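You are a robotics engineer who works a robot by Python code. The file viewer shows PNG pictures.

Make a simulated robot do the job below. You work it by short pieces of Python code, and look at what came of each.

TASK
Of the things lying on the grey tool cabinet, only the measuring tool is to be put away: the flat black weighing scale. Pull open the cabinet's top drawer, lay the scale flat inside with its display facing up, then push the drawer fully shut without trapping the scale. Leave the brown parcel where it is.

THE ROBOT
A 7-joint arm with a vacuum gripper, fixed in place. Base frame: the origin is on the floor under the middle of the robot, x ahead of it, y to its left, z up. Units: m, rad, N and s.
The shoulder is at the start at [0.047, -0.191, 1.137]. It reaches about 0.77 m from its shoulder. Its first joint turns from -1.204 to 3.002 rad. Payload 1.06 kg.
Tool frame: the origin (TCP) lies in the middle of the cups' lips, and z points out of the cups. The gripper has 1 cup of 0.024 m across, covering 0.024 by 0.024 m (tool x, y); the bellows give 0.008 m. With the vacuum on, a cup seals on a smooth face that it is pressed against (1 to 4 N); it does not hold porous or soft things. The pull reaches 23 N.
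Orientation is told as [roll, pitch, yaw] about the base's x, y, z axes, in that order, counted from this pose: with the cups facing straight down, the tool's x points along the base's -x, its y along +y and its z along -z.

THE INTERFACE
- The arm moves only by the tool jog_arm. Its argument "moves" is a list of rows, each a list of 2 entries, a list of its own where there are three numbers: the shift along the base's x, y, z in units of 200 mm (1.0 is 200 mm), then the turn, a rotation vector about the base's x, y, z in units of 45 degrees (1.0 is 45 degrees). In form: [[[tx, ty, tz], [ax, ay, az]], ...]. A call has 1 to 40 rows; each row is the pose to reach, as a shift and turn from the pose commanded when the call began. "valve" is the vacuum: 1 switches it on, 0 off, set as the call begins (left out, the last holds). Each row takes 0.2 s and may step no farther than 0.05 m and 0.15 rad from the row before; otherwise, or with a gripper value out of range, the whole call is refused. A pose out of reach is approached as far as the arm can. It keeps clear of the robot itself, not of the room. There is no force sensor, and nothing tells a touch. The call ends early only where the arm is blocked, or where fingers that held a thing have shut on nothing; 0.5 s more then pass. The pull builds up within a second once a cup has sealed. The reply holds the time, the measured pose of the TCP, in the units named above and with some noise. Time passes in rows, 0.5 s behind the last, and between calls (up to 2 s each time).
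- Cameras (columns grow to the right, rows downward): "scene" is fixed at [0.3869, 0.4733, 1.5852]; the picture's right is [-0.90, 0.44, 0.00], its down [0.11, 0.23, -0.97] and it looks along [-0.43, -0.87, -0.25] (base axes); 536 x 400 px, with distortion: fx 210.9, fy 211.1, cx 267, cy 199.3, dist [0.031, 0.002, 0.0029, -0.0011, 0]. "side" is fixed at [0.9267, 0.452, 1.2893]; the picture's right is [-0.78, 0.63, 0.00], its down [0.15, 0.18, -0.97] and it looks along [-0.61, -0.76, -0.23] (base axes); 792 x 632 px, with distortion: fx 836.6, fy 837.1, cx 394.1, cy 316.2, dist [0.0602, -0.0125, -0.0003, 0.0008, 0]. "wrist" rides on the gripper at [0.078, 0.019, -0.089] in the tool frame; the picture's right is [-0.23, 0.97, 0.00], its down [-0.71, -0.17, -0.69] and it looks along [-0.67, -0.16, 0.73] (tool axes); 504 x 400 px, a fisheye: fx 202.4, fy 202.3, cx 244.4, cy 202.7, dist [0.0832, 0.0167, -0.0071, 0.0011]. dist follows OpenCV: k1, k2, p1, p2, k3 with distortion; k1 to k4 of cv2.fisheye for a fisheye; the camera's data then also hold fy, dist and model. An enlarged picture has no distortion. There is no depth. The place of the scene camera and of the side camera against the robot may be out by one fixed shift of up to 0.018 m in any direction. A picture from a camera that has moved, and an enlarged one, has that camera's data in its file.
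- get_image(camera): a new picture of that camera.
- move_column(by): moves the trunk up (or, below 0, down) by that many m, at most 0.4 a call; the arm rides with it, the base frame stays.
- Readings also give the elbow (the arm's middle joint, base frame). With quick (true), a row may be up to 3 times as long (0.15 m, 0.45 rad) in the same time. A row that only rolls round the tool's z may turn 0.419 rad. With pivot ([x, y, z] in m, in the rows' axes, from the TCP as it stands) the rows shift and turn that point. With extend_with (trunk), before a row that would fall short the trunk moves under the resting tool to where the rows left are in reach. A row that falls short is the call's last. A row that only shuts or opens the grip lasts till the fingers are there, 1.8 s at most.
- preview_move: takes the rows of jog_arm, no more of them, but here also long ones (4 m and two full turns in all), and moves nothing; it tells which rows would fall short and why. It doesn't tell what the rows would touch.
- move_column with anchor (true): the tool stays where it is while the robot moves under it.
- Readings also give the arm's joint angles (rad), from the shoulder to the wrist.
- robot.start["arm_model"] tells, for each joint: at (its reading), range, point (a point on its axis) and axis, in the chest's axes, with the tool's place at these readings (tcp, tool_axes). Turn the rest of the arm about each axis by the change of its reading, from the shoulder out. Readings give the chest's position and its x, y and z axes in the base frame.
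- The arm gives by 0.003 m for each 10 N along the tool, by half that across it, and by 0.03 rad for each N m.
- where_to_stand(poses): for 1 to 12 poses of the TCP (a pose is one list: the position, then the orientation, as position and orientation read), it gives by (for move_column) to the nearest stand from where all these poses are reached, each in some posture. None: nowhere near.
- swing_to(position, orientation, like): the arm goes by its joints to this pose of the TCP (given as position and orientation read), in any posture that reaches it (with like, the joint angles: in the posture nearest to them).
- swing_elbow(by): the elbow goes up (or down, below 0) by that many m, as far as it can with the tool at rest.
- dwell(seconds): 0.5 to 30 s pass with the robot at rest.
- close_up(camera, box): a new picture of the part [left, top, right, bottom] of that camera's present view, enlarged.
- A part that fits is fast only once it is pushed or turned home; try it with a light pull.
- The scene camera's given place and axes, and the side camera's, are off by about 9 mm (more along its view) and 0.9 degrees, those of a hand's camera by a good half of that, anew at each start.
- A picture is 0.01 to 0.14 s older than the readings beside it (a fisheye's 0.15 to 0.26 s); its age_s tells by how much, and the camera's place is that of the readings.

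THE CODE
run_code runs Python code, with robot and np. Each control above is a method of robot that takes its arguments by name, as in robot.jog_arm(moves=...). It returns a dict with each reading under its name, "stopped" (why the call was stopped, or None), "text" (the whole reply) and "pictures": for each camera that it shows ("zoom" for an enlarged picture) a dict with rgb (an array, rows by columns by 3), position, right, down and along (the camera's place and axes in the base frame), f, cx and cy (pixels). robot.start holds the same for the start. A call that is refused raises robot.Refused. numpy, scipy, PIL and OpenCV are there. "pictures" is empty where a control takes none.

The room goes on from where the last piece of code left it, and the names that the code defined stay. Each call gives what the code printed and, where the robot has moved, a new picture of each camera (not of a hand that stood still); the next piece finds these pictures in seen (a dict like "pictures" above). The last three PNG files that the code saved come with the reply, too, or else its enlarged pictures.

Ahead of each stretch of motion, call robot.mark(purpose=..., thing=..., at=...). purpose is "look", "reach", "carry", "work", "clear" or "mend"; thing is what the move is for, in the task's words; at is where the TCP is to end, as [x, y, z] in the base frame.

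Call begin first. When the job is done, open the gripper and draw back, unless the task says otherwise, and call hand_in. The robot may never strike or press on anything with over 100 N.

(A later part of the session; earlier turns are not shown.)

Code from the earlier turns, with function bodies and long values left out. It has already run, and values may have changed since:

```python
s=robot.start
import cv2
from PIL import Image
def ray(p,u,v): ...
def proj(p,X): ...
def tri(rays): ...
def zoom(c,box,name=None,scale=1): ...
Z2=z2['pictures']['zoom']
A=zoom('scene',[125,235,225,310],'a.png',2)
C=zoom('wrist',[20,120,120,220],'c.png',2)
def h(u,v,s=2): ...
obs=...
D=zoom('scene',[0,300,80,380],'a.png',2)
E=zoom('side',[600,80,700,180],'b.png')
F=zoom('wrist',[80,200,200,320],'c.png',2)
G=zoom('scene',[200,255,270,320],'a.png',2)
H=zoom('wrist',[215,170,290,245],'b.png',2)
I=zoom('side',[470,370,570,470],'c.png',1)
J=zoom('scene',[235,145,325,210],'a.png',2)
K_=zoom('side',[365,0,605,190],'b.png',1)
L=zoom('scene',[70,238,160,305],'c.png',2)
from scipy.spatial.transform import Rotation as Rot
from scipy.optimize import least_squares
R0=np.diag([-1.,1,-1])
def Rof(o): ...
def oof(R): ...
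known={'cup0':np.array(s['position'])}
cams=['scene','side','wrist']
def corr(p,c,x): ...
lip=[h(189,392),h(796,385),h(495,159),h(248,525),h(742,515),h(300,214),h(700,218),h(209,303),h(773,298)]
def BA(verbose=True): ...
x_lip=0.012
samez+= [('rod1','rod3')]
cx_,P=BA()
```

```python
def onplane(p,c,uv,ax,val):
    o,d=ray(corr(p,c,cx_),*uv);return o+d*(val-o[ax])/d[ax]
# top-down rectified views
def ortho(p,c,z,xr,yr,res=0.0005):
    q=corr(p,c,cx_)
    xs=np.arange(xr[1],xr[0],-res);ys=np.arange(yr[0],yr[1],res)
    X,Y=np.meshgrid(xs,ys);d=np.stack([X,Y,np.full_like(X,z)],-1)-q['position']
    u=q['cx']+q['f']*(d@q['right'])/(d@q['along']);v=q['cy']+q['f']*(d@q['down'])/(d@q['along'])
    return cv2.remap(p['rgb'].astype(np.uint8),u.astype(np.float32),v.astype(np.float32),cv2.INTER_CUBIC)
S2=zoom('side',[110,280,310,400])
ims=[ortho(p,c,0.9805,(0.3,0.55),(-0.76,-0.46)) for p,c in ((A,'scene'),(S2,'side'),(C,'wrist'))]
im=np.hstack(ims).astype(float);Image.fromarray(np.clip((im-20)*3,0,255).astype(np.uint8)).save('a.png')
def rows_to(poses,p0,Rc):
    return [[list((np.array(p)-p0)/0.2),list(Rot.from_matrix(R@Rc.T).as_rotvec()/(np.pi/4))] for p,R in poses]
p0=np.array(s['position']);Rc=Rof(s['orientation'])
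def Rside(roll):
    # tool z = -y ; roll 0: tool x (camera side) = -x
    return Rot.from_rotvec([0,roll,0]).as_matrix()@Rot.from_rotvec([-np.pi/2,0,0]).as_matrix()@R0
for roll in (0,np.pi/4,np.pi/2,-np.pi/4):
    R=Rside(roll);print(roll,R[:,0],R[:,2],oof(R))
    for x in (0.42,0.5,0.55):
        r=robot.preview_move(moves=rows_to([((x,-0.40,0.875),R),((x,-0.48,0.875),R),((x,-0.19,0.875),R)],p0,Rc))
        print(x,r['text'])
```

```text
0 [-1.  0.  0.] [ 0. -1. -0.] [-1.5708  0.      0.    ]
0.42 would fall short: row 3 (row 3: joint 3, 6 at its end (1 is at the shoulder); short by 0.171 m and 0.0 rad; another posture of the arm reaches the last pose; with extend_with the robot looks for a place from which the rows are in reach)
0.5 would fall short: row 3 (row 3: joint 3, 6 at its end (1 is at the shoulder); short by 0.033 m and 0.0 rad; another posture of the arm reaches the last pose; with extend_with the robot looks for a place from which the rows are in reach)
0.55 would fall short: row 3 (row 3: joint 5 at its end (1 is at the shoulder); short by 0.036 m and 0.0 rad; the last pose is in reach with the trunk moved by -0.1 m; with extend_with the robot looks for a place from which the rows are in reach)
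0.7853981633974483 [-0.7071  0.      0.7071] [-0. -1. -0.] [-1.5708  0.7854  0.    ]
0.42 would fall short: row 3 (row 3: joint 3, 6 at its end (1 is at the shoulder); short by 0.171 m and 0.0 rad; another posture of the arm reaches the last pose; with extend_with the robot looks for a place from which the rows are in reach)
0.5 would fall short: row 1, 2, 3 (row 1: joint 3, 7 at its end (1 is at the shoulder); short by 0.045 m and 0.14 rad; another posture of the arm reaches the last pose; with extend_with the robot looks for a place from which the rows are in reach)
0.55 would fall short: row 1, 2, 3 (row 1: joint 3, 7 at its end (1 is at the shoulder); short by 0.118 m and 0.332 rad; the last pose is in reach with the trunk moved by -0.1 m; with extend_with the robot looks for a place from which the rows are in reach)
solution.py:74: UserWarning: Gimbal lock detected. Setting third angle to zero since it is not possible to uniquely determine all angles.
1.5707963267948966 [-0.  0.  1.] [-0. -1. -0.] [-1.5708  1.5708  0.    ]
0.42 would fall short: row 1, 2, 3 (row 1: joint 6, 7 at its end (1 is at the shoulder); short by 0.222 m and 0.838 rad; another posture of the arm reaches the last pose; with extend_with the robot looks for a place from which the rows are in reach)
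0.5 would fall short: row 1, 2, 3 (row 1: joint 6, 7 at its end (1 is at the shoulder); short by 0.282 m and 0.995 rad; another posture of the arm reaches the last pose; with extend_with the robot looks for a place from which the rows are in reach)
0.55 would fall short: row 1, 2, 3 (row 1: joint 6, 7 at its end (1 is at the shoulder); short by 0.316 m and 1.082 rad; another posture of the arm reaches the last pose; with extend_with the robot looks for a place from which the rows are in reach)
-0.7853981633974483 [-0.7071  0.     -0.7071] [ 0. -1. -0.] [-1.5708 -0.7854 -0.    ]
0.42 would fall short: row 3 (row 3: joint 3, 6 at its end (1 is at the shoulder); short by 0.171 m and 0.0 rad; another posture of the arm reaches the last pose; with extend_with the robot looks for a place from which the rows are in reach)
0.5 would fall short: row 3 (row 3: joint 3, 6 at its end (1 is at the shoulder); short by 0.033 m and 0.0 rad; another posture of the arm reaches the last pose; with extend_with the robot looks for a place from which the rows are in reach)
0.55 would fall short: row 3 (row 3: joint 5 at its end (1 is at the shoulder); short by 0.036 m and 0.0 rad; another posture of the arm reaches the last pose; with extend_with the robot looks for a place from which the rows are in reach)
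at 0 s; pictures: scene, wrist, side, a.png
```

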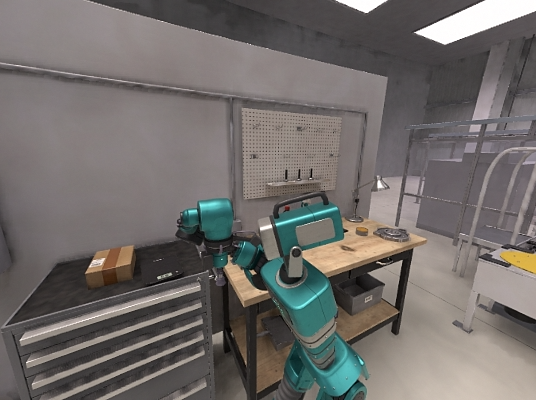

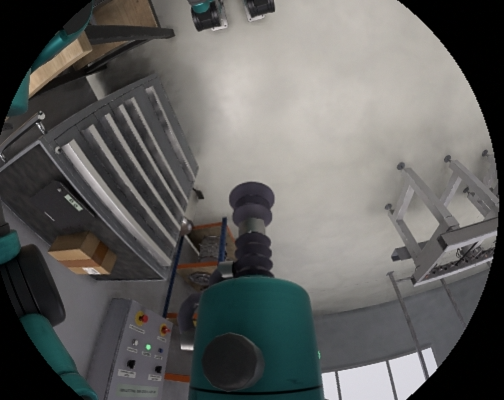

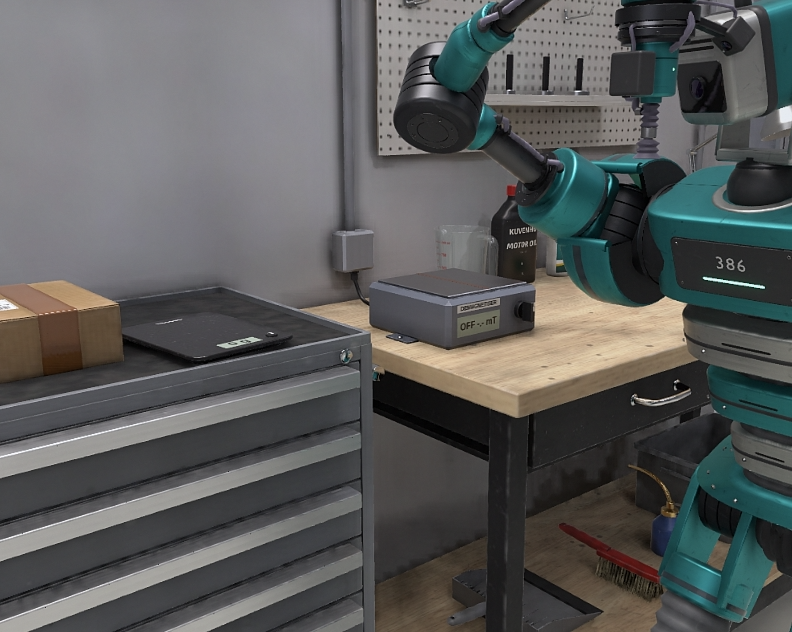

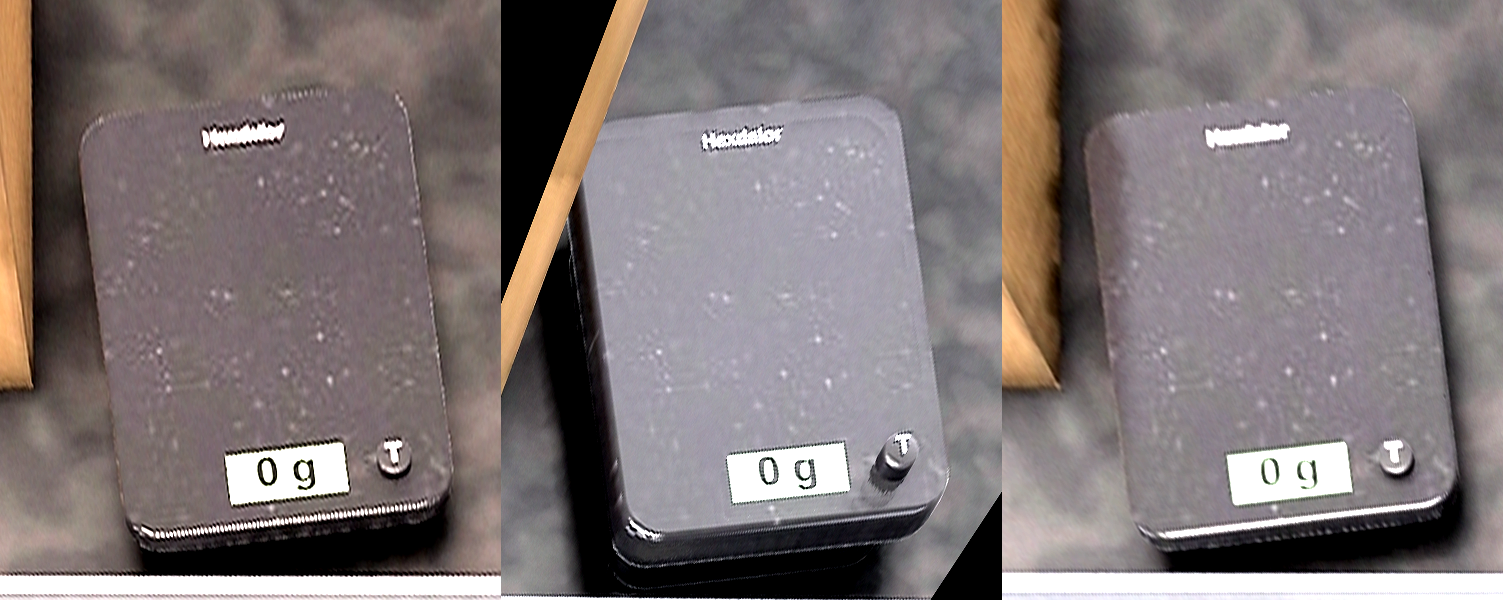

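```python
am=s['arm_model'];AT=np.array(am['at']);RG=np.array(am['range']);PT=np.array(am['point']);AX=np.array(am['axis']);AX/=np.linalg.norm(AX,axis=1)[:,None]
def fk(q,st=s):
    Rw=np.array(st['chest axes']).T;tw=np.array(st['chest position']);pts=[];axs=[]
    for i in range(7):
        pts.append(Rw@PT[i]+tw);axs.append(Rw@AX[i])
        Ri=Rot.from_rotvec(AX[i]*(q[i]-AT[i])).as_matrix()
        tw=tw+Rw@(PT[i]-Ri@PT[i]);Rw=Rw@Ri
    return Rw@np.array(am['tcp'])+tw,Rw@np.array(am['tool_axes']).T,np.array(pts),np.array(axs)
q0=np.array(s['joint angles'])
print(fk(q0)[:3])
def ik(p,R,qi,st=s,w=0.003,qref=None):
    qref=qi if qref is None else qref
    def f(q):
        t,Rt,_,_=fk(q,st)
        return np.r_[t-p,0.2*Rot.from_matrix(Rt@R.T).as_rotvec(),w*(q-qref)]
    r=least_squares(f,np.clip(qi,RG[:,0]+1e-3,RG[:,1]-1e-3),bounds=(RG[:,0],RG[:,1]))
    return r.x,np.linalg.norm(r.fun[:6])
rng=np.random.default_rng(0)
for x in (0.45,0.5):
  for y in (-0.48,-0.2):
    print(x,y)
    for i in range(10):
        q,e=ik(np.array([x,y,0.875]),Rside(0),rng.uniform(RG[:,0],RG[:,1]),w=0.001)
        if e<0.002: print('  ',q.round(2),fk(q)[2][3].round(3))
r=robot.preview_move(moves=rows_to([((0.5,-0.40,0.875),Rside(0))],p0,Rc));print({k:v for k,v in r.items() if k!='pictures'})
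```

```text
(array([0.2758, 0.0028, 1.2394]), array([[-1.    ,  0.0011, -0.001 ],
       [ 0.0011,  1.    ,  0.0007],
       [ 0.001 ,  0.0006, -1.    ]]), array([[ 0.0466, -0.1242,  1.1366],
       [ 0.0466, -0.1912,  1.1366],
       [ 0.1216, -0.2158,  1.1808],
       [ 0.2983, -0.2471,  1.2957],
       [ 0.3264, -0.1733,  1.3459],
       [ 0.276 ,  0.0027,  1.4224],
       [ 0.276 ,  0.0028,  1.3674]]))
0.45 -0.48
   [ 1.57 -0.4   1.71  1.3  -0.21  0.69 -2.56] [ 0.314 -0.099  1.029]
   [ 1.93 -0.09  2.57  1.13 -1.21  1.1  -2.11] [ 0.348 -0.18   1.108]
   [ 1.71 -0.33  1.98  1.22 -0.56  0.79 -2.36] [ 0.33  -0.118  1.058]
   [ 0.96 -0.28  1.01  1.19 -2.4  -0.86  0.27] [ 0.223 -0.131  0.898]
   [ 0.82 -0.12  0.63  1.14 -1.98 -1.07  0.13] [ 0.198 -0.173  0.875]
   [ 1.78  0.76 -2.08  1.26 -2.75  1.97 -2.44] [ 0.277 -0.381  1.083]
   [ 1.95  0.56 -2.57  1.18 -2.33  1.79 -2.24] [ 0.31  -0.339  1.116]
0.45 -0.2
   [ 0.81 -0.16 -0.42  0.99 -1.47 -2.01  0.14] [ 0.195 -0.132  0.879]
   [ 0.76 -0.14 -0.43  1.47  1.46  2.01  2.79] [ 0.184 -0.137  0.872]
0.5 -0.48
   [ 1.76 -0.17  2.14  0.89 -0.68  1.   -2.43] [ 0.34  -0.164  1.066]
   [ 0.94  0.06  0.36  0.82 -1.78 -1.27  0.2 ] [ 0.232 -0.22   0.899]
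   [ 1.85 -0.13  2.57  1.3   1.88 -1.06  1.27] [ 0.344 -0.169  1.086]
   [ 1.09 -0.23  0.8   1.27  1.02  0.93  3.  ] [ 0.259 -0.143  0.926]
   [ 1.63 -0.29  2.14  1.23  2.38 -0.84  1.06] [ 0.323 -0.127  1.03 ]
   [ 1.1  -0.19  1.07  0.91 -2.53 -0.97  0.36] [ 0.257 -0.16   0.921]
   [ 1.04 -0.12  0.86  0.87 -2.3  -1.05  0.29] [ 0.248 -0.176  0.911]
0.5 -0.2
   [ 1.02 -0.17 -0.5   0.65 -1.26 -2.01  0.29] [ 0.246 -0.127  0.917]
{'stopped': None, 'text': 'every row is in reach', 'every row is in reach': ''}
at 0 s; pictures: scene, wrist, side
```

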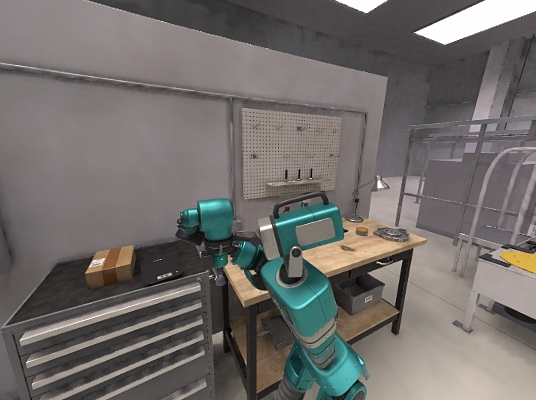

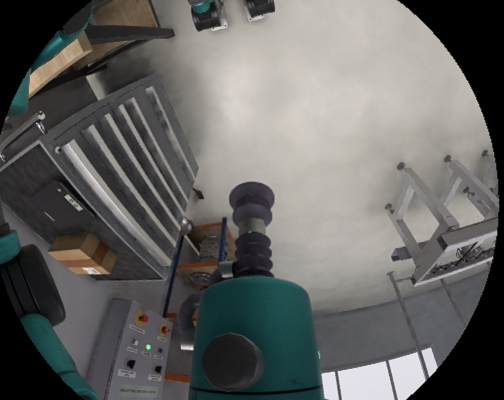

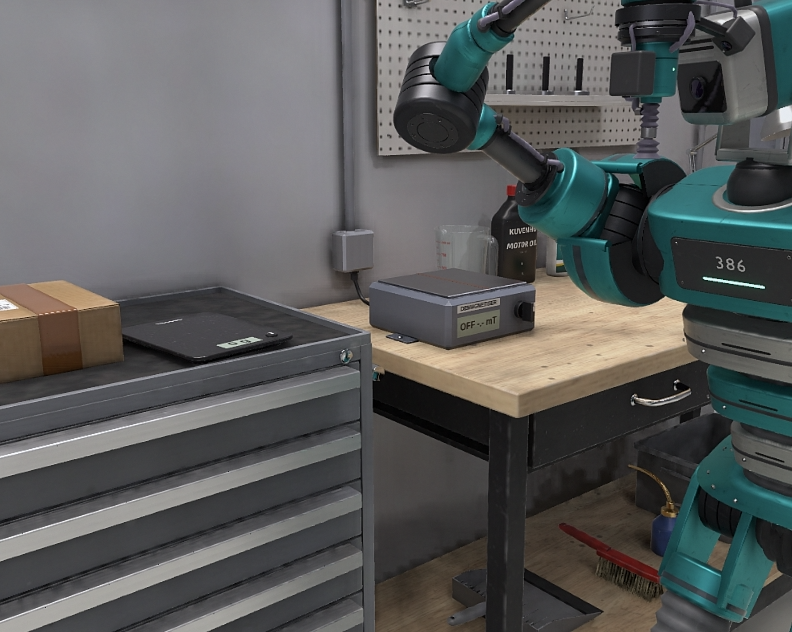

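```python
R=Rside(0)
for x in (0.51,0.52,0.53,0.54):
    ps=[((x,-0.41,0.874),R),((x,-0.485,0.874),R)]+[((x,y,0.874),R) for y in np.arange(-0.45,-0.165,0.02)]
    r=robot.preview_move(moves=rows_to(ps,p0,Rc))
    print(x,r['text'])
print([(i+1,round(p[0][1],3)) for i,p in enumerate(ps)])
from scipy.spatial.transform import Slerp
q=q0.copy();sl=Slerp([0,1],Rot.from_matrix([Rc,R]))
for t in np.linspace(0,1,11):
    p=p0+(np.array([0.525,-0.41,0.874])-p0)*t
    q,e=ik(p,sl(t).as_matrix(),q);print(p,q.round(2),round(e,4),fk(q)[2][3])
for y in np.arange(-0.48,-0.17,0.03):
    q,e=ik(np.array([0.525,y,0.874]),R,q);print(round(y,2),q.round(2),round(e,4),fk(q)[2][3])
```

```text
0.51 would fall short: row 17 (row 17: joint 3, 6 at its end (1 is at the shoulder); short by 0.02 m and 0.0 rad; another posture of the arm reaches the last pose; with extend_with the robot looks for a place from which the rows are in reach)
0.52 every row is in reach
0.53 every row is in reach
0.54 would fall short: row 16, 17 (row 16: joint 5 at its end (1 is at the shoulder); short by 0.008 m and 0.0 rad; another posture of the arm reaches the last pose; with extend_with the robot looks for a place from which the rows are in reach)
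[(1, -0.41), (2, -0.485), (3, np.float64(-0.45)), (4, np.float64(-0.43)), (5, np.float64(-0.41)), (6, np.float64(-0.39)), (7, np.float64(-0.37)), (8, np.float64(-0.35)), (9, np.float64(-0.33)), (10, np.float64(-0.31)), (11, np.float64(-0.29)), (12, np.float64(-0.27)), (13, np.float64(-0.25)), (14, np.float64(-0.23)), (15, np.float64(-0.21)), (16, np.float64(-0.19)), (17, np.float64(-0.17))]
[0.2762 0.0037 1.2403] [ 2.48  0.27 -1.24  1.58 -1.    1.99 -1.62] 0.0 [ 0.2981 -0.246   1.2963]
[ 0.3011 -0.0377  1.2037] [ 2.5   0.37 -1.42  1.65 -1.03  2.01 -1.75] 0.0 [ 0.2917 -0.2747  1.2938]
[ 0.326 -0.079  1.167] [ 2.53  0.45 -1.61  1.71 -1.11  2.01 -1.88] 0.0 [ 0.2834 -0.2958  1.2939]
[ 0.3508 -0.1204  1.1304] [ 2.54  0.49 -1.78  1.74 -1.22  2.01 -1.99] 0.0 [ 0.2802 -0.3086  1.2897]
[ 0.3757 -0.1618  1.0938] [ 2.53  0.51 -1.93  1.75 -1.37  2.01 -2.07] 0.0 [ 0.2826 -0.3155  1.2801]
[ 0.4006 -0.2031  1.0572] [ 2.48  0.52 -2.06  1.72 -1.54  2.   -2.14] 0.0 [ 0.2896 -0.3183  1.2653]
[ 0.4255 -0.2445  1.0205] [ 2.42  0.5  -2.18  1.66 -1.7   1.98 -2.2 ] 0.0 [ 0.2993 -0.3158  1.2478]
[ 0.4504 -0.2859  0.9839] [ 2.33  0.47 -2.3   1.55 -1.85  1.94 -2.24] 0.0 [ 0.3118 -0.3082  1.2248]
[ 0.4752 -0.3273  0.9473] [ 2.22  0.42 -2.41  1.38 -1.98  1.89 -2.28] 0.0 [ 0.3252 -0.2963  1.1927]
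[ 0.5001 -0.3686  0.9106] [ 2.06  0.36 -2.49  1.13 -2.1   1.83 -2.34] 0.0 [ 0.336  -0.2802  1.1475]
[ 0.525 -0.41   0.874] [ 1.83  0.27 -2.54  0.74 -2.21  1.74 -2.44] 0.0001 [ 0.3371 -0.2568  1.0811]
-0.48 [ 1.81  0.37 -2.56  0.65 -2.25  1.59 -2.48] 0.0 [ 0.3278 -0.285   1.0743]
-0.45 [ 1.82  0.33 -2.55  0.7  -2.23  1.66 -2.46] 0.0 [ 0.3321 -0.274   1.0786]
-0.42 [ 1.83  0.29 -2.54  0.73 -2.21  1.72 -2.44] 0.0 [ 0.336  -0.2613  1.0807]
-0.39 [ 1.83  0.24 -2.53  0.74 -2.2   1.78 -2.43] 0.0 [ 0.3391 -0.247   1.081 ]
-0.36 [ 1.83  0.19 -2.51  0.74 -2.18  1.83 -2.43] 0.0 [ 0.3415 -0.2312  1.0798]
-0.33 [ 1.82  0.13 -2.5   0.72 -2.16  1.87 -2.43] 0.0 [ 0.3428 -0.214   1.0771]
-0.3 [ 1.81  0.07 -2.48  0.69 -2.15  1.91 -2.44] 0.0 [ 0.3428 -0.1952  1.073 ]
-0.27 [ 1.79  0.01 -2.47  0.64 -2.15  1.95 -2.46] 0.0 [ 0.3411 -0.1748  1.0674]
-0.24 [ 1.76 -0.07 -2.45  0.56 -2.15  1.98 -2.5 ] 0.0 [ 0.337  -0.1523  1.0598]
-0.21 [ 1.72 -0.15 -2.45  0.45 -2.16  1.99 -2.55] 0.0 [ 0.3295 -0.1269  1.0494]
-0.18 [ 1.65 -0.26 -2.44  0.25 -2.2   1.99 -2.63] 0.0001 [ 0.3143 -0.0951  1.0324]
at 0 s; pictures: scene, wrist, side
```

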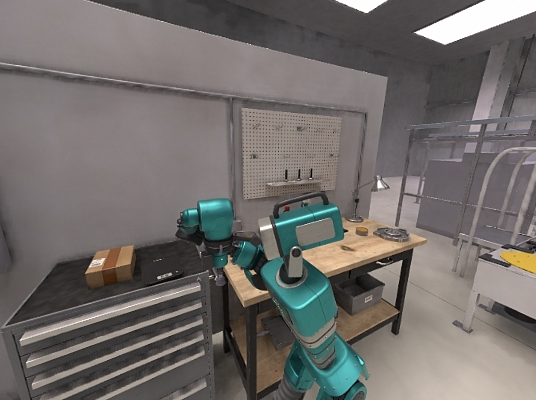

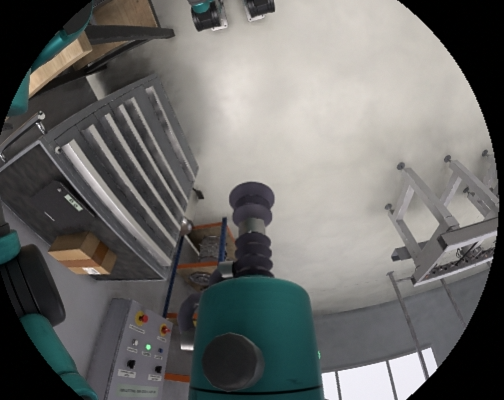

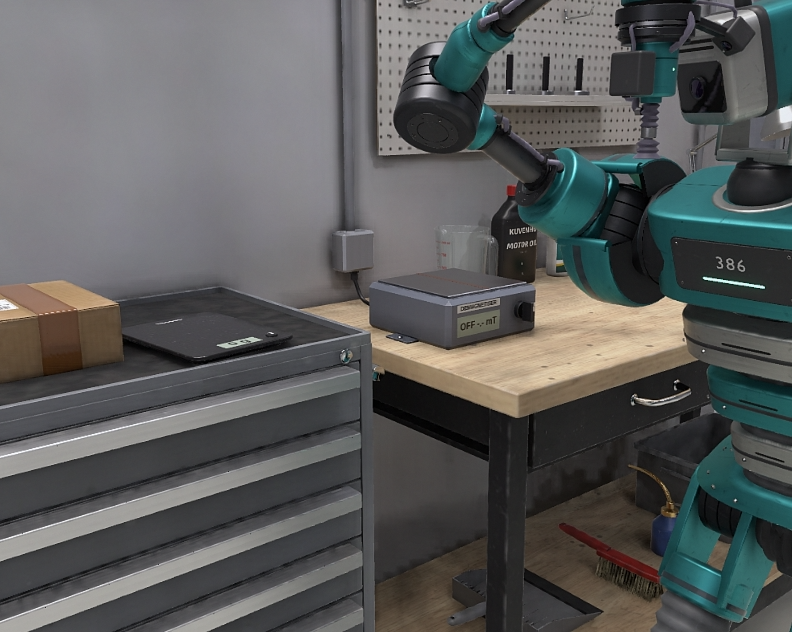

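```python
cmd=[p0.copy(),Rc.copy()]
def sample(fun,vmax=0.042,wmax=0.125,ease=True):
    ts=np.linspace(0,1,301);ps=[fun(t) for t in ts]
    c=np.r_[0,np.cumsum([max(np.linalg.norm(b[0]-a[0])/vmax,Rot.from_matrix(b[1]@a[1].T).magnitude()/wmax)+1e-9 for a,b in zip(ps,ps[1:])])]
    Lc=c[-1]
    if ease:
        n=int(np.ceil(Lc))
        while True:
            w=np.minimum(1,np.minimum(np.arange(1,n+1),np.arange(n,0,-1))/3.)
            if w.sum()>=Lc: break
            n+=1
    else: w=np.ones(int(np.ceil(Lc)))
    u=np.cumsum(w)/w.sum()*Lc
    return [fun(float(np.clip(np.interp(x,c,ts),0,1))) for x in u]
def line(p,R=None,frm=None):
    a,Ra=[v.copy() for v in (frm or cmd)];R=Ra if R is None else R;sl=Slerp([0,1],Rot.from_matrix([Ra,R]));p=np.array(p,float)
    return lambda t:(a+(p-a)*t,sl(t).as_matrix())
def go(poses,**kw):
    global st
    st=robot.jog_arm(moves=rows_to(poses,*cmd),**kw)
    print(st['text']);print('stopped:',st['stopped'])
    cmd[0],cmd[1]=np.array(poses[-1][0],float),poses[-1][1]
    return st
tgt=[0.52,-0.42,0.874]
ps=sample(line(tgt,Rside(0)));print(len(ps))
pv=robot.preview_move(moves=rows_to(ps,*cmd))['text'];print(pv)
if pv.startswith('every'):
    robot.mark(purpose='reach',thing="cabinet's top drawer",at=tgt)
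    go(ps,valve=0)
```

```text
17
every row is in reach
t: 3.9
position: [0.518, -0.4211, 0.8729]
orientation: [-1.57, 0.001, 0.002]
joint angles: [1.817, 0.361, -2.379, 0.805, -2.375, 1.791, -2.454]
elbow: [0.3335, -0.2811, 1.077]
joints allow a turn about the tool's z of: [5.585, -0.524]
trunk travel left (down, up): [-0.427, 0.066]
chest position: [0.0279, 0.0002, 1.1437]
chest axes: [[0.9315, 0.0, -0.3636], [0.0, 1.0, 0.0], [0.3636, 0.0, 0.9315]]
stopped: None
at 4 s; pictures: scene, wrist, side
```

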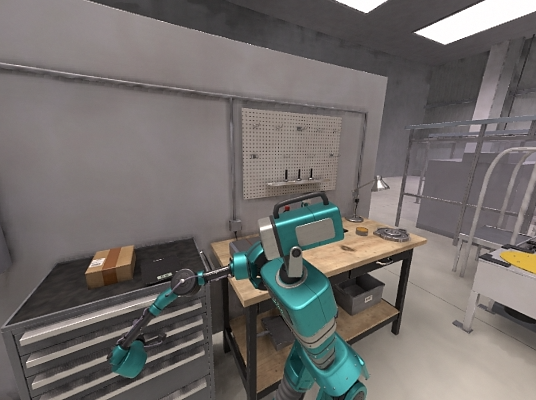

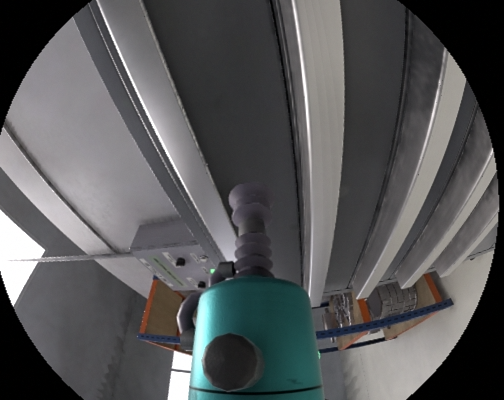

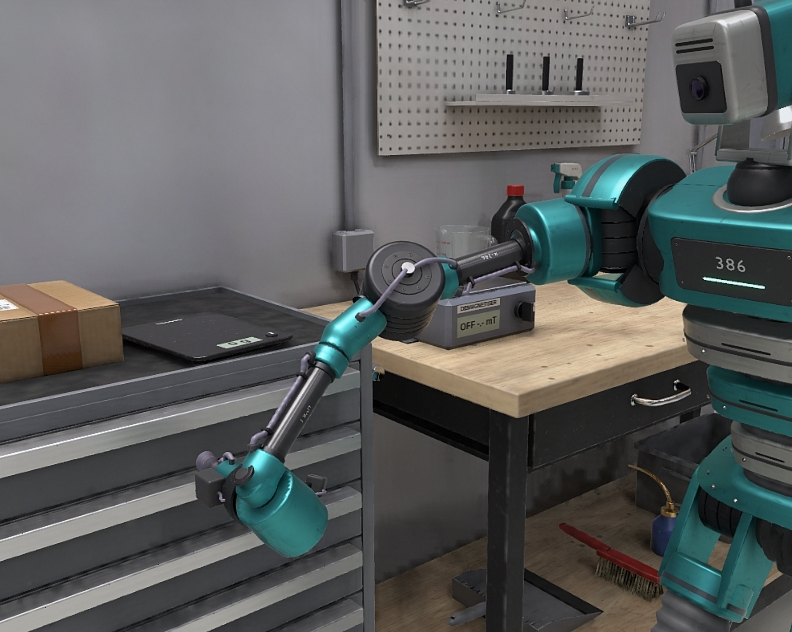

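```python
g=robot.get_image(camera='wrist');print(g['text']);W1=g['pictures']['wrist'];s1=g
E1=zoom('side',[170,425,260,497],'a.png')
H1=zoom('wrist',[100,10,380,190],'b.png',2)
H2=zoom('wrist',[270,230,400,350],'c.png',2)
print({k:v for k,v in H1.items() if k!='rgb'},H1['rgb'].shape)
print(proj(corr(E1,'side',cx_),st['position']))
```

```text
taken
{'position': array([ 0.4419, -0.3319,  0.8556]), 'right': array([ 0.2352,  0.0039, -0.972 ]), 'down': array([0.7057, 0.6869, 0.1735]), 'along': array([ 0.6684, -0.7267,  0.1588]), 'f': 238.2, 'cx': 262.7, 'cy': 434.8, 'age_s': 0.185} (504, 504, 3)
[287.332  329.3383]
at 4 s; pictures: a.png, b.png, c.png
```

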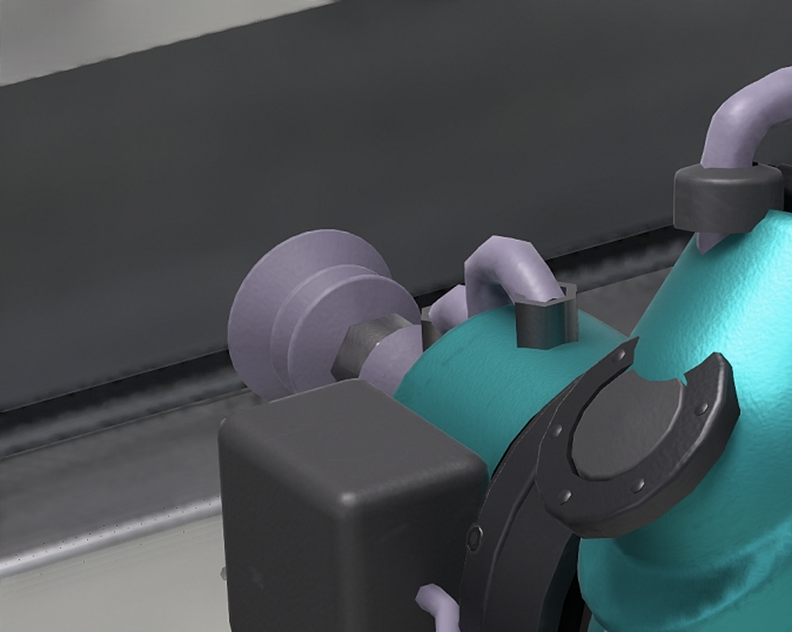

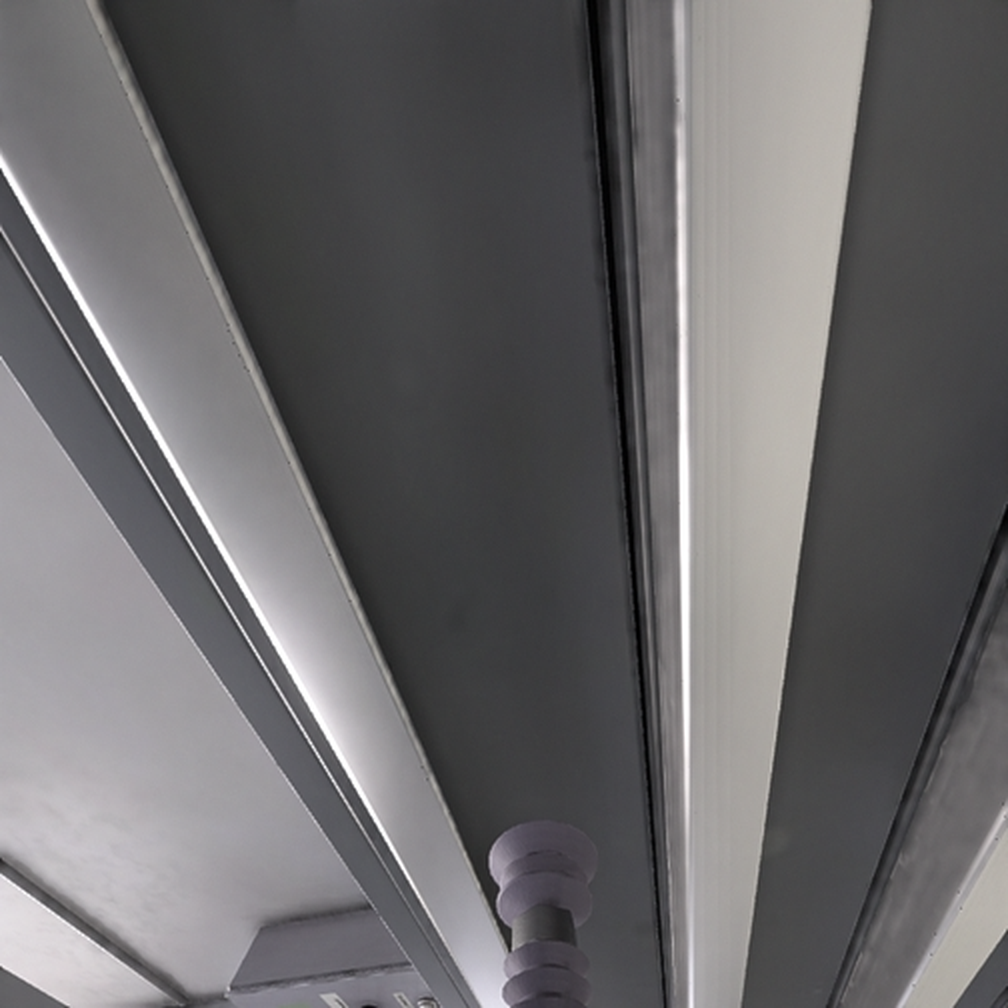

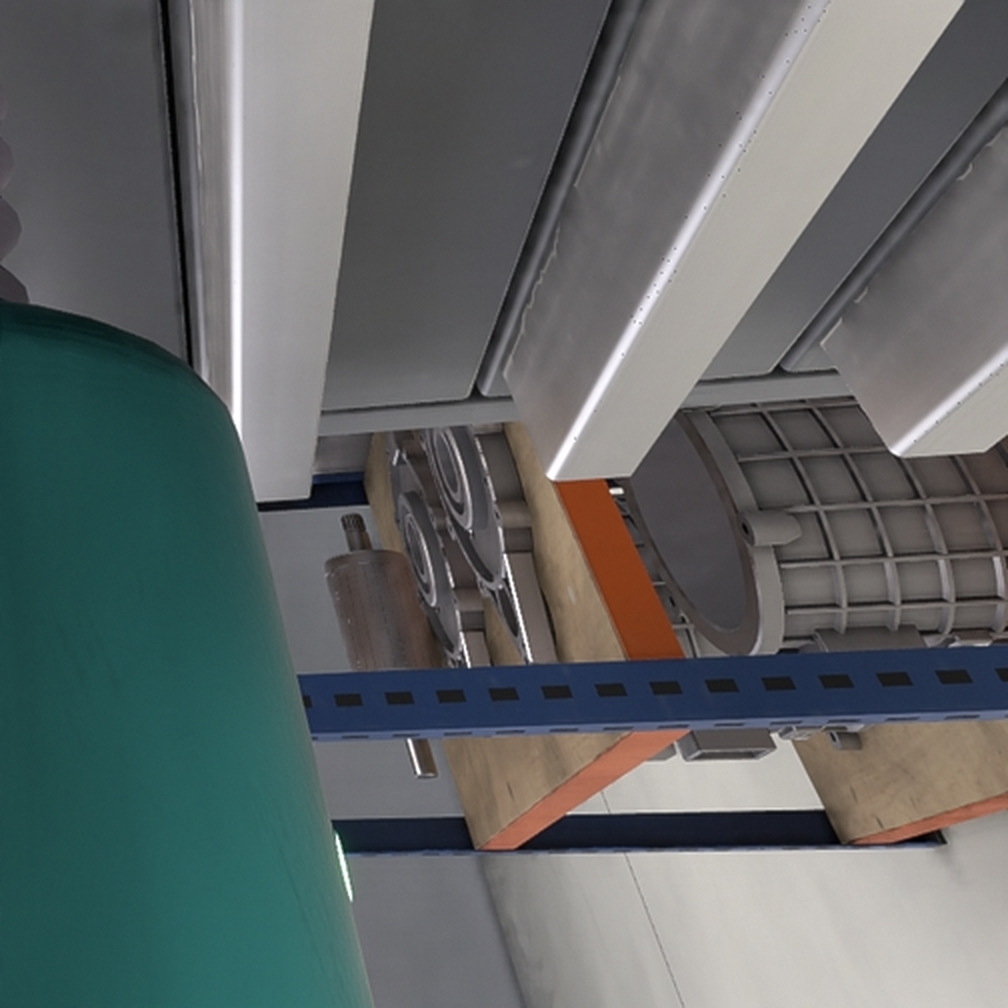

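```python
obs.update({
'cup1':[('side',E1,(312,317))],
'h2botL':[('scene',D,h(421,657)),('wrist',F,h(856,303)),('wrist',H2,h(309,497))],
'h2bot':[('scene',A,h(814,759)),('wrist',C,h(783,287)),('side',Z2,(711,391))],
'h3rootL':[('scene',D,h(504,730)),('wrist',H2,h(504,371))],
'h3botL':[('wrist',F,h(888,207)),('wrist',H2,h(632,475))],
'd2botL':[('scene',D,h(417,737)),('wrist',H2,h(470,397))],
'dbotL':[('scene',D,h(352,539))],
})
known['cup1']=np.array([0.5197,-0.4205,0.8738])
samez+=[('h2bot','h2botL'),('dbot','dbotL')]
samey=[('hbot','h2bot'),('hbotL','h2botL'),('h2botL','h3botL'),('dbotL','d2botL'),('dbotL','hrootL'),('dbot','hroot'),('hrootL','h3rootL')]
lines=[('hbot','hbotL','wrist',H1,[h(88,0),h(233,335),h(428,775)]),('h2bot','h2botL','wrist',H1,[h(873,0),h(742,1007)]),('dbot','dbotL','wrist',H1,[h(586,0),h(664,1007)])]
def BA(verbose=True,show=None):
    names=list(obs)
    X0=np.array([known[k] if k in known else P[k] if k in P else tri([ray(corr(p,c,cx_),*uv) for c,p,uv in obs[k]])[0] for k in names])
    def res(x):
        P=dict(zip(names,x[18:].reshape(-1,3)));r=[];cache={}
        def cq(p,c):
            if id(p) not in cache: cache[id(p)]=corr(p,c,x)
            return cache[id(p)]
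        for k in names:
            for c,p,uv in obs[k]:
                q=cq(p,c)
                d=P[k]-q['position'];zc=d@q['along']
                pr=np.array([q['cx']+q['f']*(d@q['right'])/zc,q['cy']+q['f']*(d@q['down'])/zc]) if 'dist' not in q else proj(q,P[k])
                sig=np.hypot(0.7,q['f']*0.0005/abs(zc))
                if c=='wrist': sig=np.hypot(sig,q['f']*0.0015)
                r+=list((pr-uv)/sig)
            if k in known: r+=list((P[k]-known[k])/0.0007)
        for a,b in samez: r.append((P[a][2]-P[b][2])/0.0007)
        for a,b in samey: r.append((P[a][1]-P[b][1])/0.0007)
        for a,b,c,p,uvs in lines:
            for uv in uvs:
                o,d=ray(cq(p,c),*uv);n=np.cross(P[b]-P[a],d);r.append((P[a]-o)@n/np.linalg.norm(n)/0.0006)
        q=cq(H,'wrist');Rt=Rof(s['orientation']);c0=np.array(s['position'])
        for uv in lip:
            o,d=ray(q,*uv);t=((c0-o)@Rt[:,2])/(d@Rt[:,2]);r.append((np.linalg.norm(o+t*d-c0)-x_lip)/0.0006)
        r+=list(x[0:3]/0.012)+list(x[3:6]/0.01)+list(x[6:9]/0.012)+list(x[9:12]/0.01)+list(x[12:15]/np.array([0.004,0.004,0.009]))+list(x[15:18]/0.006)
        return np.array(r)
    sol=least_squares(res,np.r_[cx_,X0.ravel()],loss='soft_l1',f_scale=2,x_scale=0.01,max_nfev=40)
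    cov=np.linalg.inv(sol.jac.T@sol.jac);sd=np.sqrt(np.diag(cov))
    Pn=dict(zip(names,sol.x[18:].reshape(-1,3)))
    print('cost',sol.cost,len(sol.fun),np.abs(sol.fun).max());print(sol.x[:18].reshape(3,6))
    for i,k in enumerate(names):
        if show is None or k in show: print(k,Pn[k],sd[18+3*i:21+3*i])
    return sol.x[:18],Pn
P['dbotL']=np.array([0.86,-0.477,0.8445])
cx_,P=BA()
```

```text
cost 23.35705660204941 227 2.1490429878388815
[[-0.0026  0.0083  0.0039  0.0056  0.0215 -0.0027]
 [ 0.0005  0.0076 -0.0074 -0.0046 -0.004   0.0043]
 [-0.0028 -0.0005  0.0117 -0.0016 -0.0029 -0.0049]]
lock [ 0.2632 -0.4846  0.9425] [0.001  0.0015 0.0009]
T [ 0.3522 -0.5431  0.9797] [0.0009 0.0016 0.0008]
hbot [ 0.2621 -0.4548  0.9036] [0.0009 0.0011 0.0005]
htop [ 0.2622 -0.4552  0.9266] [0.001  0.0015 0.0008]
hroot [ 0.2628 -0.4879  0.9266] [0.001  0.0015 0.0007]
dbot [ 0.2385 -0.4879  0.8399] [0.0011 0.0015 0.0006]
rimin [ 0.2215 -0.496   0.9684] [0.001  0.0017 0.0008]
dispFL [ 0.4349 -0.5188  0.978 ] [0.0009 0.0015 0.0008]
dispFR [ 0.3753 -0.5262  0.9777] [0.0009 0.0016 0.0008]
dispBR [ 0.3781 -0.5502  0.9774] [0.0009 0.0017 0.0009]
dispBL [ 0.4376 -0.5422  0.9781] [0.0009 0.0016 0.0008]
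benchb [ 0.0997 -0.3017  0.8623] [0.0014 0.0017 0.0011]
knot [ 0.0121 -0.3179  0.8982] [0.0016 0.002  0.0012]
screw [-0.1719 -0.9324  1.234 ] [0.0032 0.0067 0.002 ]
pegc [-0.1496 -0.9407  1.1935] [0.0031 0.0066 0.002 ]
rod1 [-0.4807 -0.891   1.4003] [0.006  0.0093 0.0024]
rod3 [-0.7236 -0.8949  1.3997] [0.0095 0.012  0.0026]
parFRb [ 0.5395 -0.6084  0.9605] [0.001  0.0018 0.001 ]
parFRt [ 0.5397 -0.6091  1.0369] [0.0009 0.0017 0.0009]
parFLb [ 0.6977 -0.6086  0.9605] [0.0014 0.0022 0.0011]
parFLt [ 0.6979 -0.6101  1.0369] [0.0014 0.0022 0.001 ]
parBRt [ 0.5401 -0.8245  1.0369] [0.0013 0.0028 0.001 ]
tapeb [ 0.5941 -0.6066  0.961 ] [0.001  0.0018 0.001 ]
riminL [ 0.8841 -0.4976  0.9682] [0.0018 0.0021 0.001 ]
hbotL [ 0.8431 -0.4546  0.9034] [0.0015 0.0012 0.0006]
htopL [ 0.8423 -0.4543  0.9265] [0.0017 0.0019 0.001 ]
hrootL [ 0.8431 -0.4885  0.9266] [0.0015 0.0013 0.0008]
cup0 [0.2761 0.0037 1.2402] [0.0007 0.0007 0.0007]
cup1 [ 0.5199 -0.4205  0.8736] [0.0007 0.0007 0.0006]
h2botL [ 0.8434 -0.4545  0.8105] [0.0016 0.0011 0.0007]
h2bot [ 0.2623 -0.4546  0.8108] [0.0011 0.0013 0.0007]
h3rootL [ 0.8452 -0.4882  0.7388] [0.0017 0.0013 0.0011]
h3botL [ 0.8431 -0.4544  0.7172] [0.0033 0.0012 0.0016]
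d2botL [ 0.868  -0.489   0.7468] [0.0018 0.0013 0.0011]
dbotL [ 0.8679 -0.4889  0.8402] [0.0016 0.0012 0.0006]
at 4 s; pictures: none, as the robot has not moved
```

```python
tgt=[0.52,-0.4925,0.871]
robot.mark(purpose='reach',thing="cabinet's top drawer",at=tgt)
R=Rside(0)
go([(np.array([0.52,y,z]),R) for y,z in ((-0.435,0.872),(-0.457,0.871),(-0.474,0.871),(-0.483,0.871),(-0.4885,0.871),(-0.4925,0.871))],valve=1)
zoom('wrist',[200,150,300,250],'a.png',1.5)
u,v=proj(corr(s['pictures']['side'],'side',cx_),tgt);zoom('side',[u-40,v-35,u+50,v+37],'b.png');
```

```text
t: 5.5
position: [0.5186, -0.4902, 0.8717]
orientation: [-1.57, 0.001, 0.002]
joint angles: [1.782, 0.442, -2.396, 0.689, -2.412, 1.627, -2.496]
elbow: [0.3212, -0.304, 1.0697]
joints allow a turn about the tool's z of: [5.585, -0.524]
trunk travel left (down, up): [-0.427, 0.066]
chest position: [0.0276, 0.0014, 1.1441]
chest axes: [[0.9317, -0.0003, -0.3631], [0.0, 1.0, -0.001], [0.3631, 0.0009, 0.9317]]
stopped: None
at 5 s; pictures: scene, wrist, side, a.png, b.png
```

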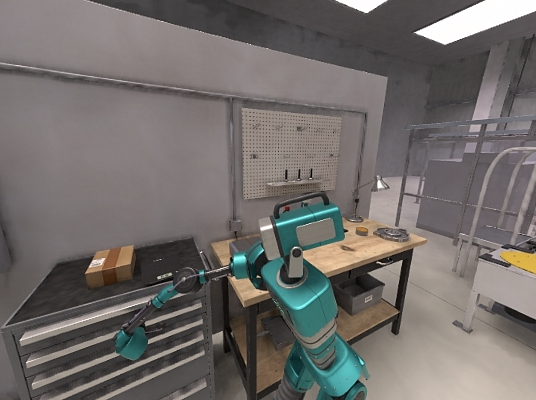

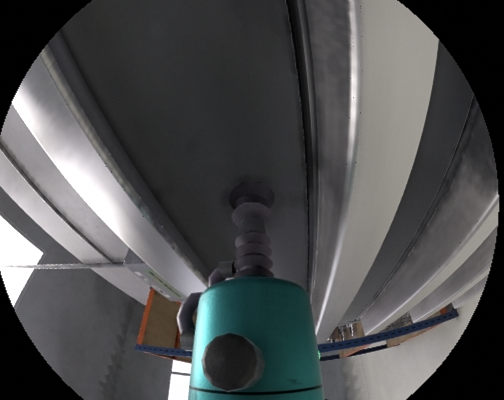

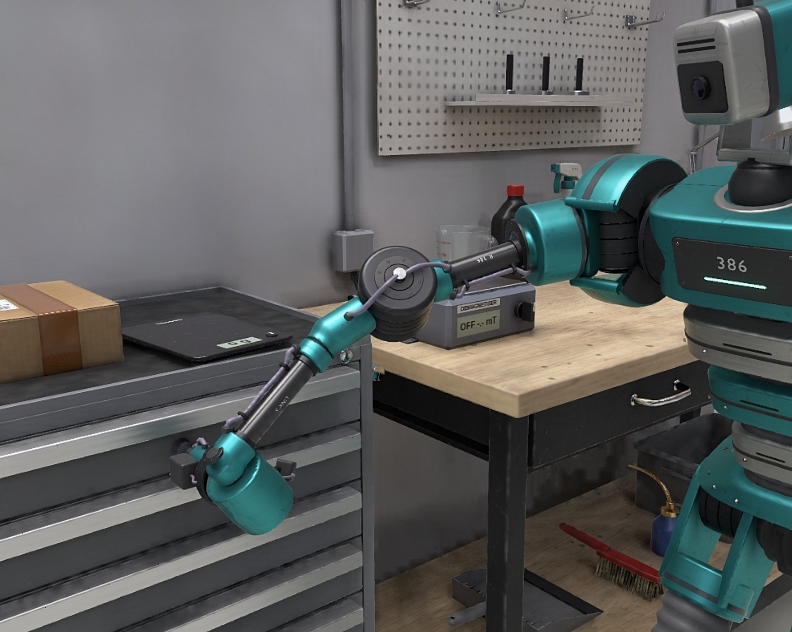

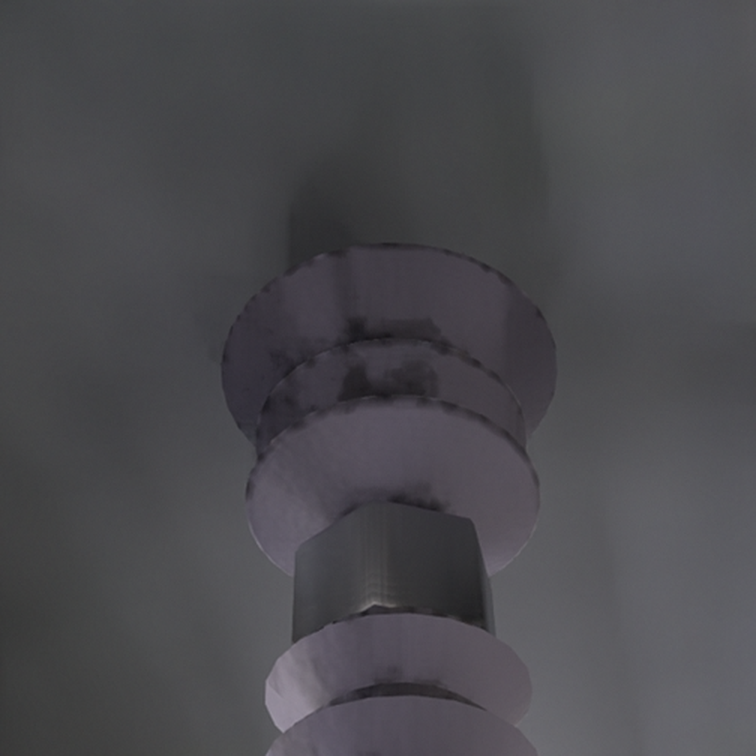

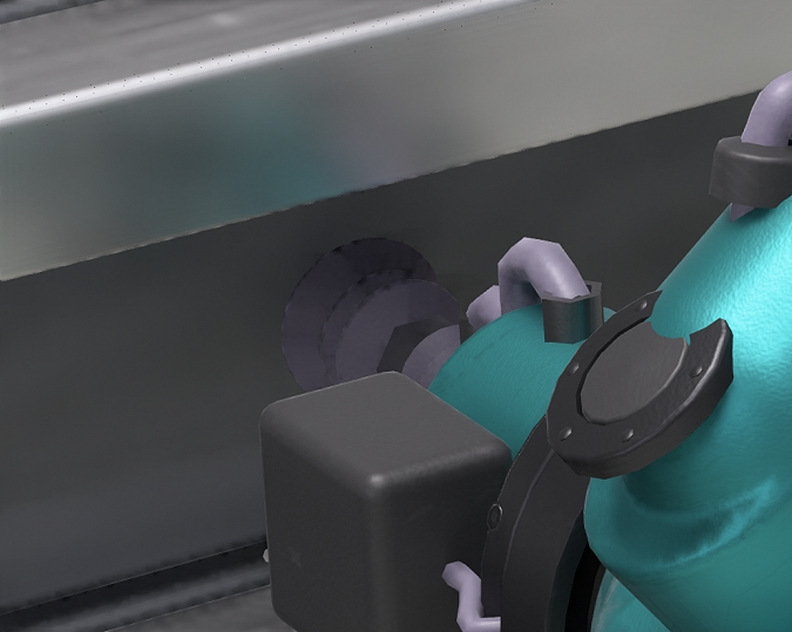

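```python
robot.mark(purpose='work',thing="cabinet's top drawer",at=[0.52,-0.43,0.871])
go([(np.array([0.52,y,0.871]),R) for y in (-0.492,-0.490,-0.486,-0.480,-0.471,-0.459,-0.444,-0.43)],valve=1)
zoom('side',[150,330,400,530],'b.png');
```

```text
t: 7.4
position: [0.5193, -0.4349, 0.871]
orientation: [-1.57, 0.001, -0.001]
joint angles: [1.806, 0.372, -2.391, 0.777, -2.375, 1.759, -2.457]
elbow: [0.3298, -0.2821, 1.0783]
joints allow a turn about the tool's z of: [5.585, -0.524]
trunk travel left (down, up): [-0.427, 0.066]
chest position: [0.0271, 0.0005, 1.1451]
chest axes: [[0.9315, 0.0, -0.3636], [0.0, 1.0, 0.0002], [0.3636, -0.0002, 0.9315]]
stopped: None
at 7 s; pictures: scene, wrist, side, b.png
```

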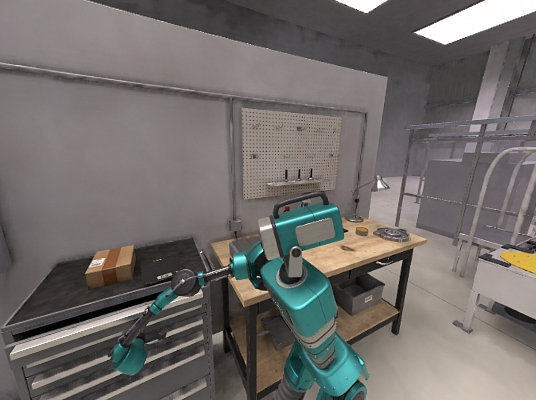

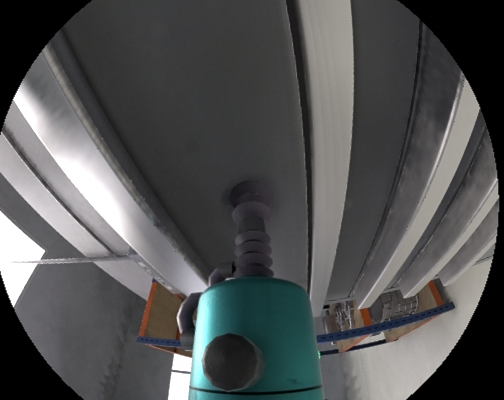

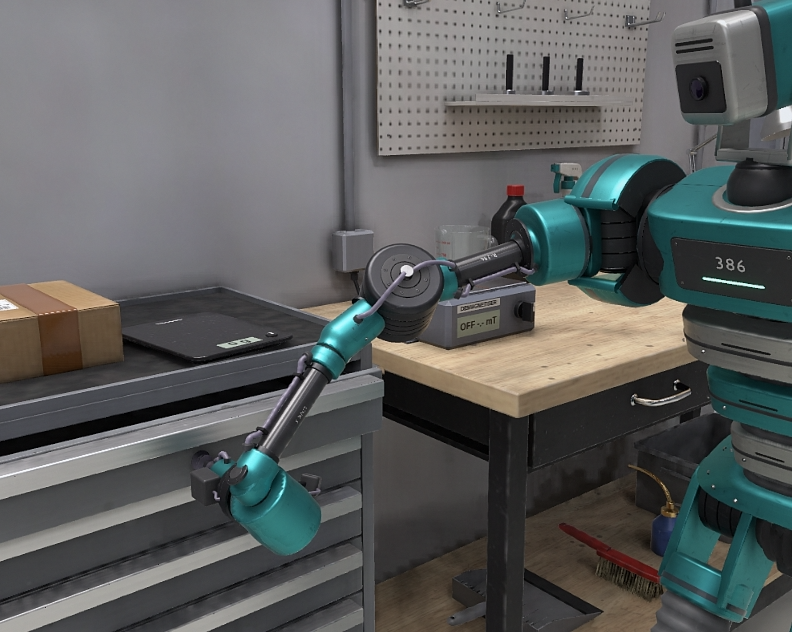

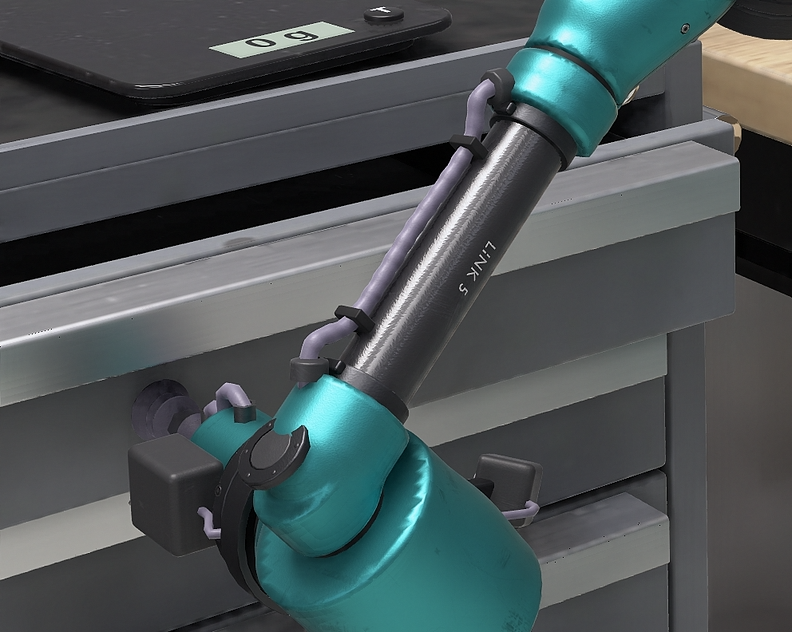

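```python
tgt=[0.52,-0.205,0.871]
ps=sample(line(tgt),vmax=0.015)
pv=robot.preview_move(moves=rows_to(ps,*cmd))['text'];print(len(ps),pv)
if pv.startswith('every'):
    robot.mark(purpose='work',thing="cabinet's top drawer",at=tgt)
    go(ps,valve=1)
    Zs=zoom('scene',[0,240,230,400],'a.png',2);Zd=zoom('side',[100,300,520,632],'b.png')
```

```text
18 every row is in reach
t: 11.2
position: [0.5186, -0.2078, 0.8713]
orientation: [-1.572, 0.001, -0.001]
joint angles: [1.71, -0.14, -2.398, 0.48, -2.201, 2.021, -2.525]
elbow: [0.3319, -0.1303, 1.0473]
joints allow a turn about the tool's z of: [5.411, -0.349]
trunk travel left (down, up): [-0.427, 0.066]
chest position: [0.0267, -0.0006, 1.1448]
chest axes: [[0.9323, 0.0001, -0.3618], [0.0, 1.0, 0.0003], [0.3618, -0.0003, 0.9323]]
stopped: None
at 11 s; pictures: scene, wrist, side, a.png, b.png
```

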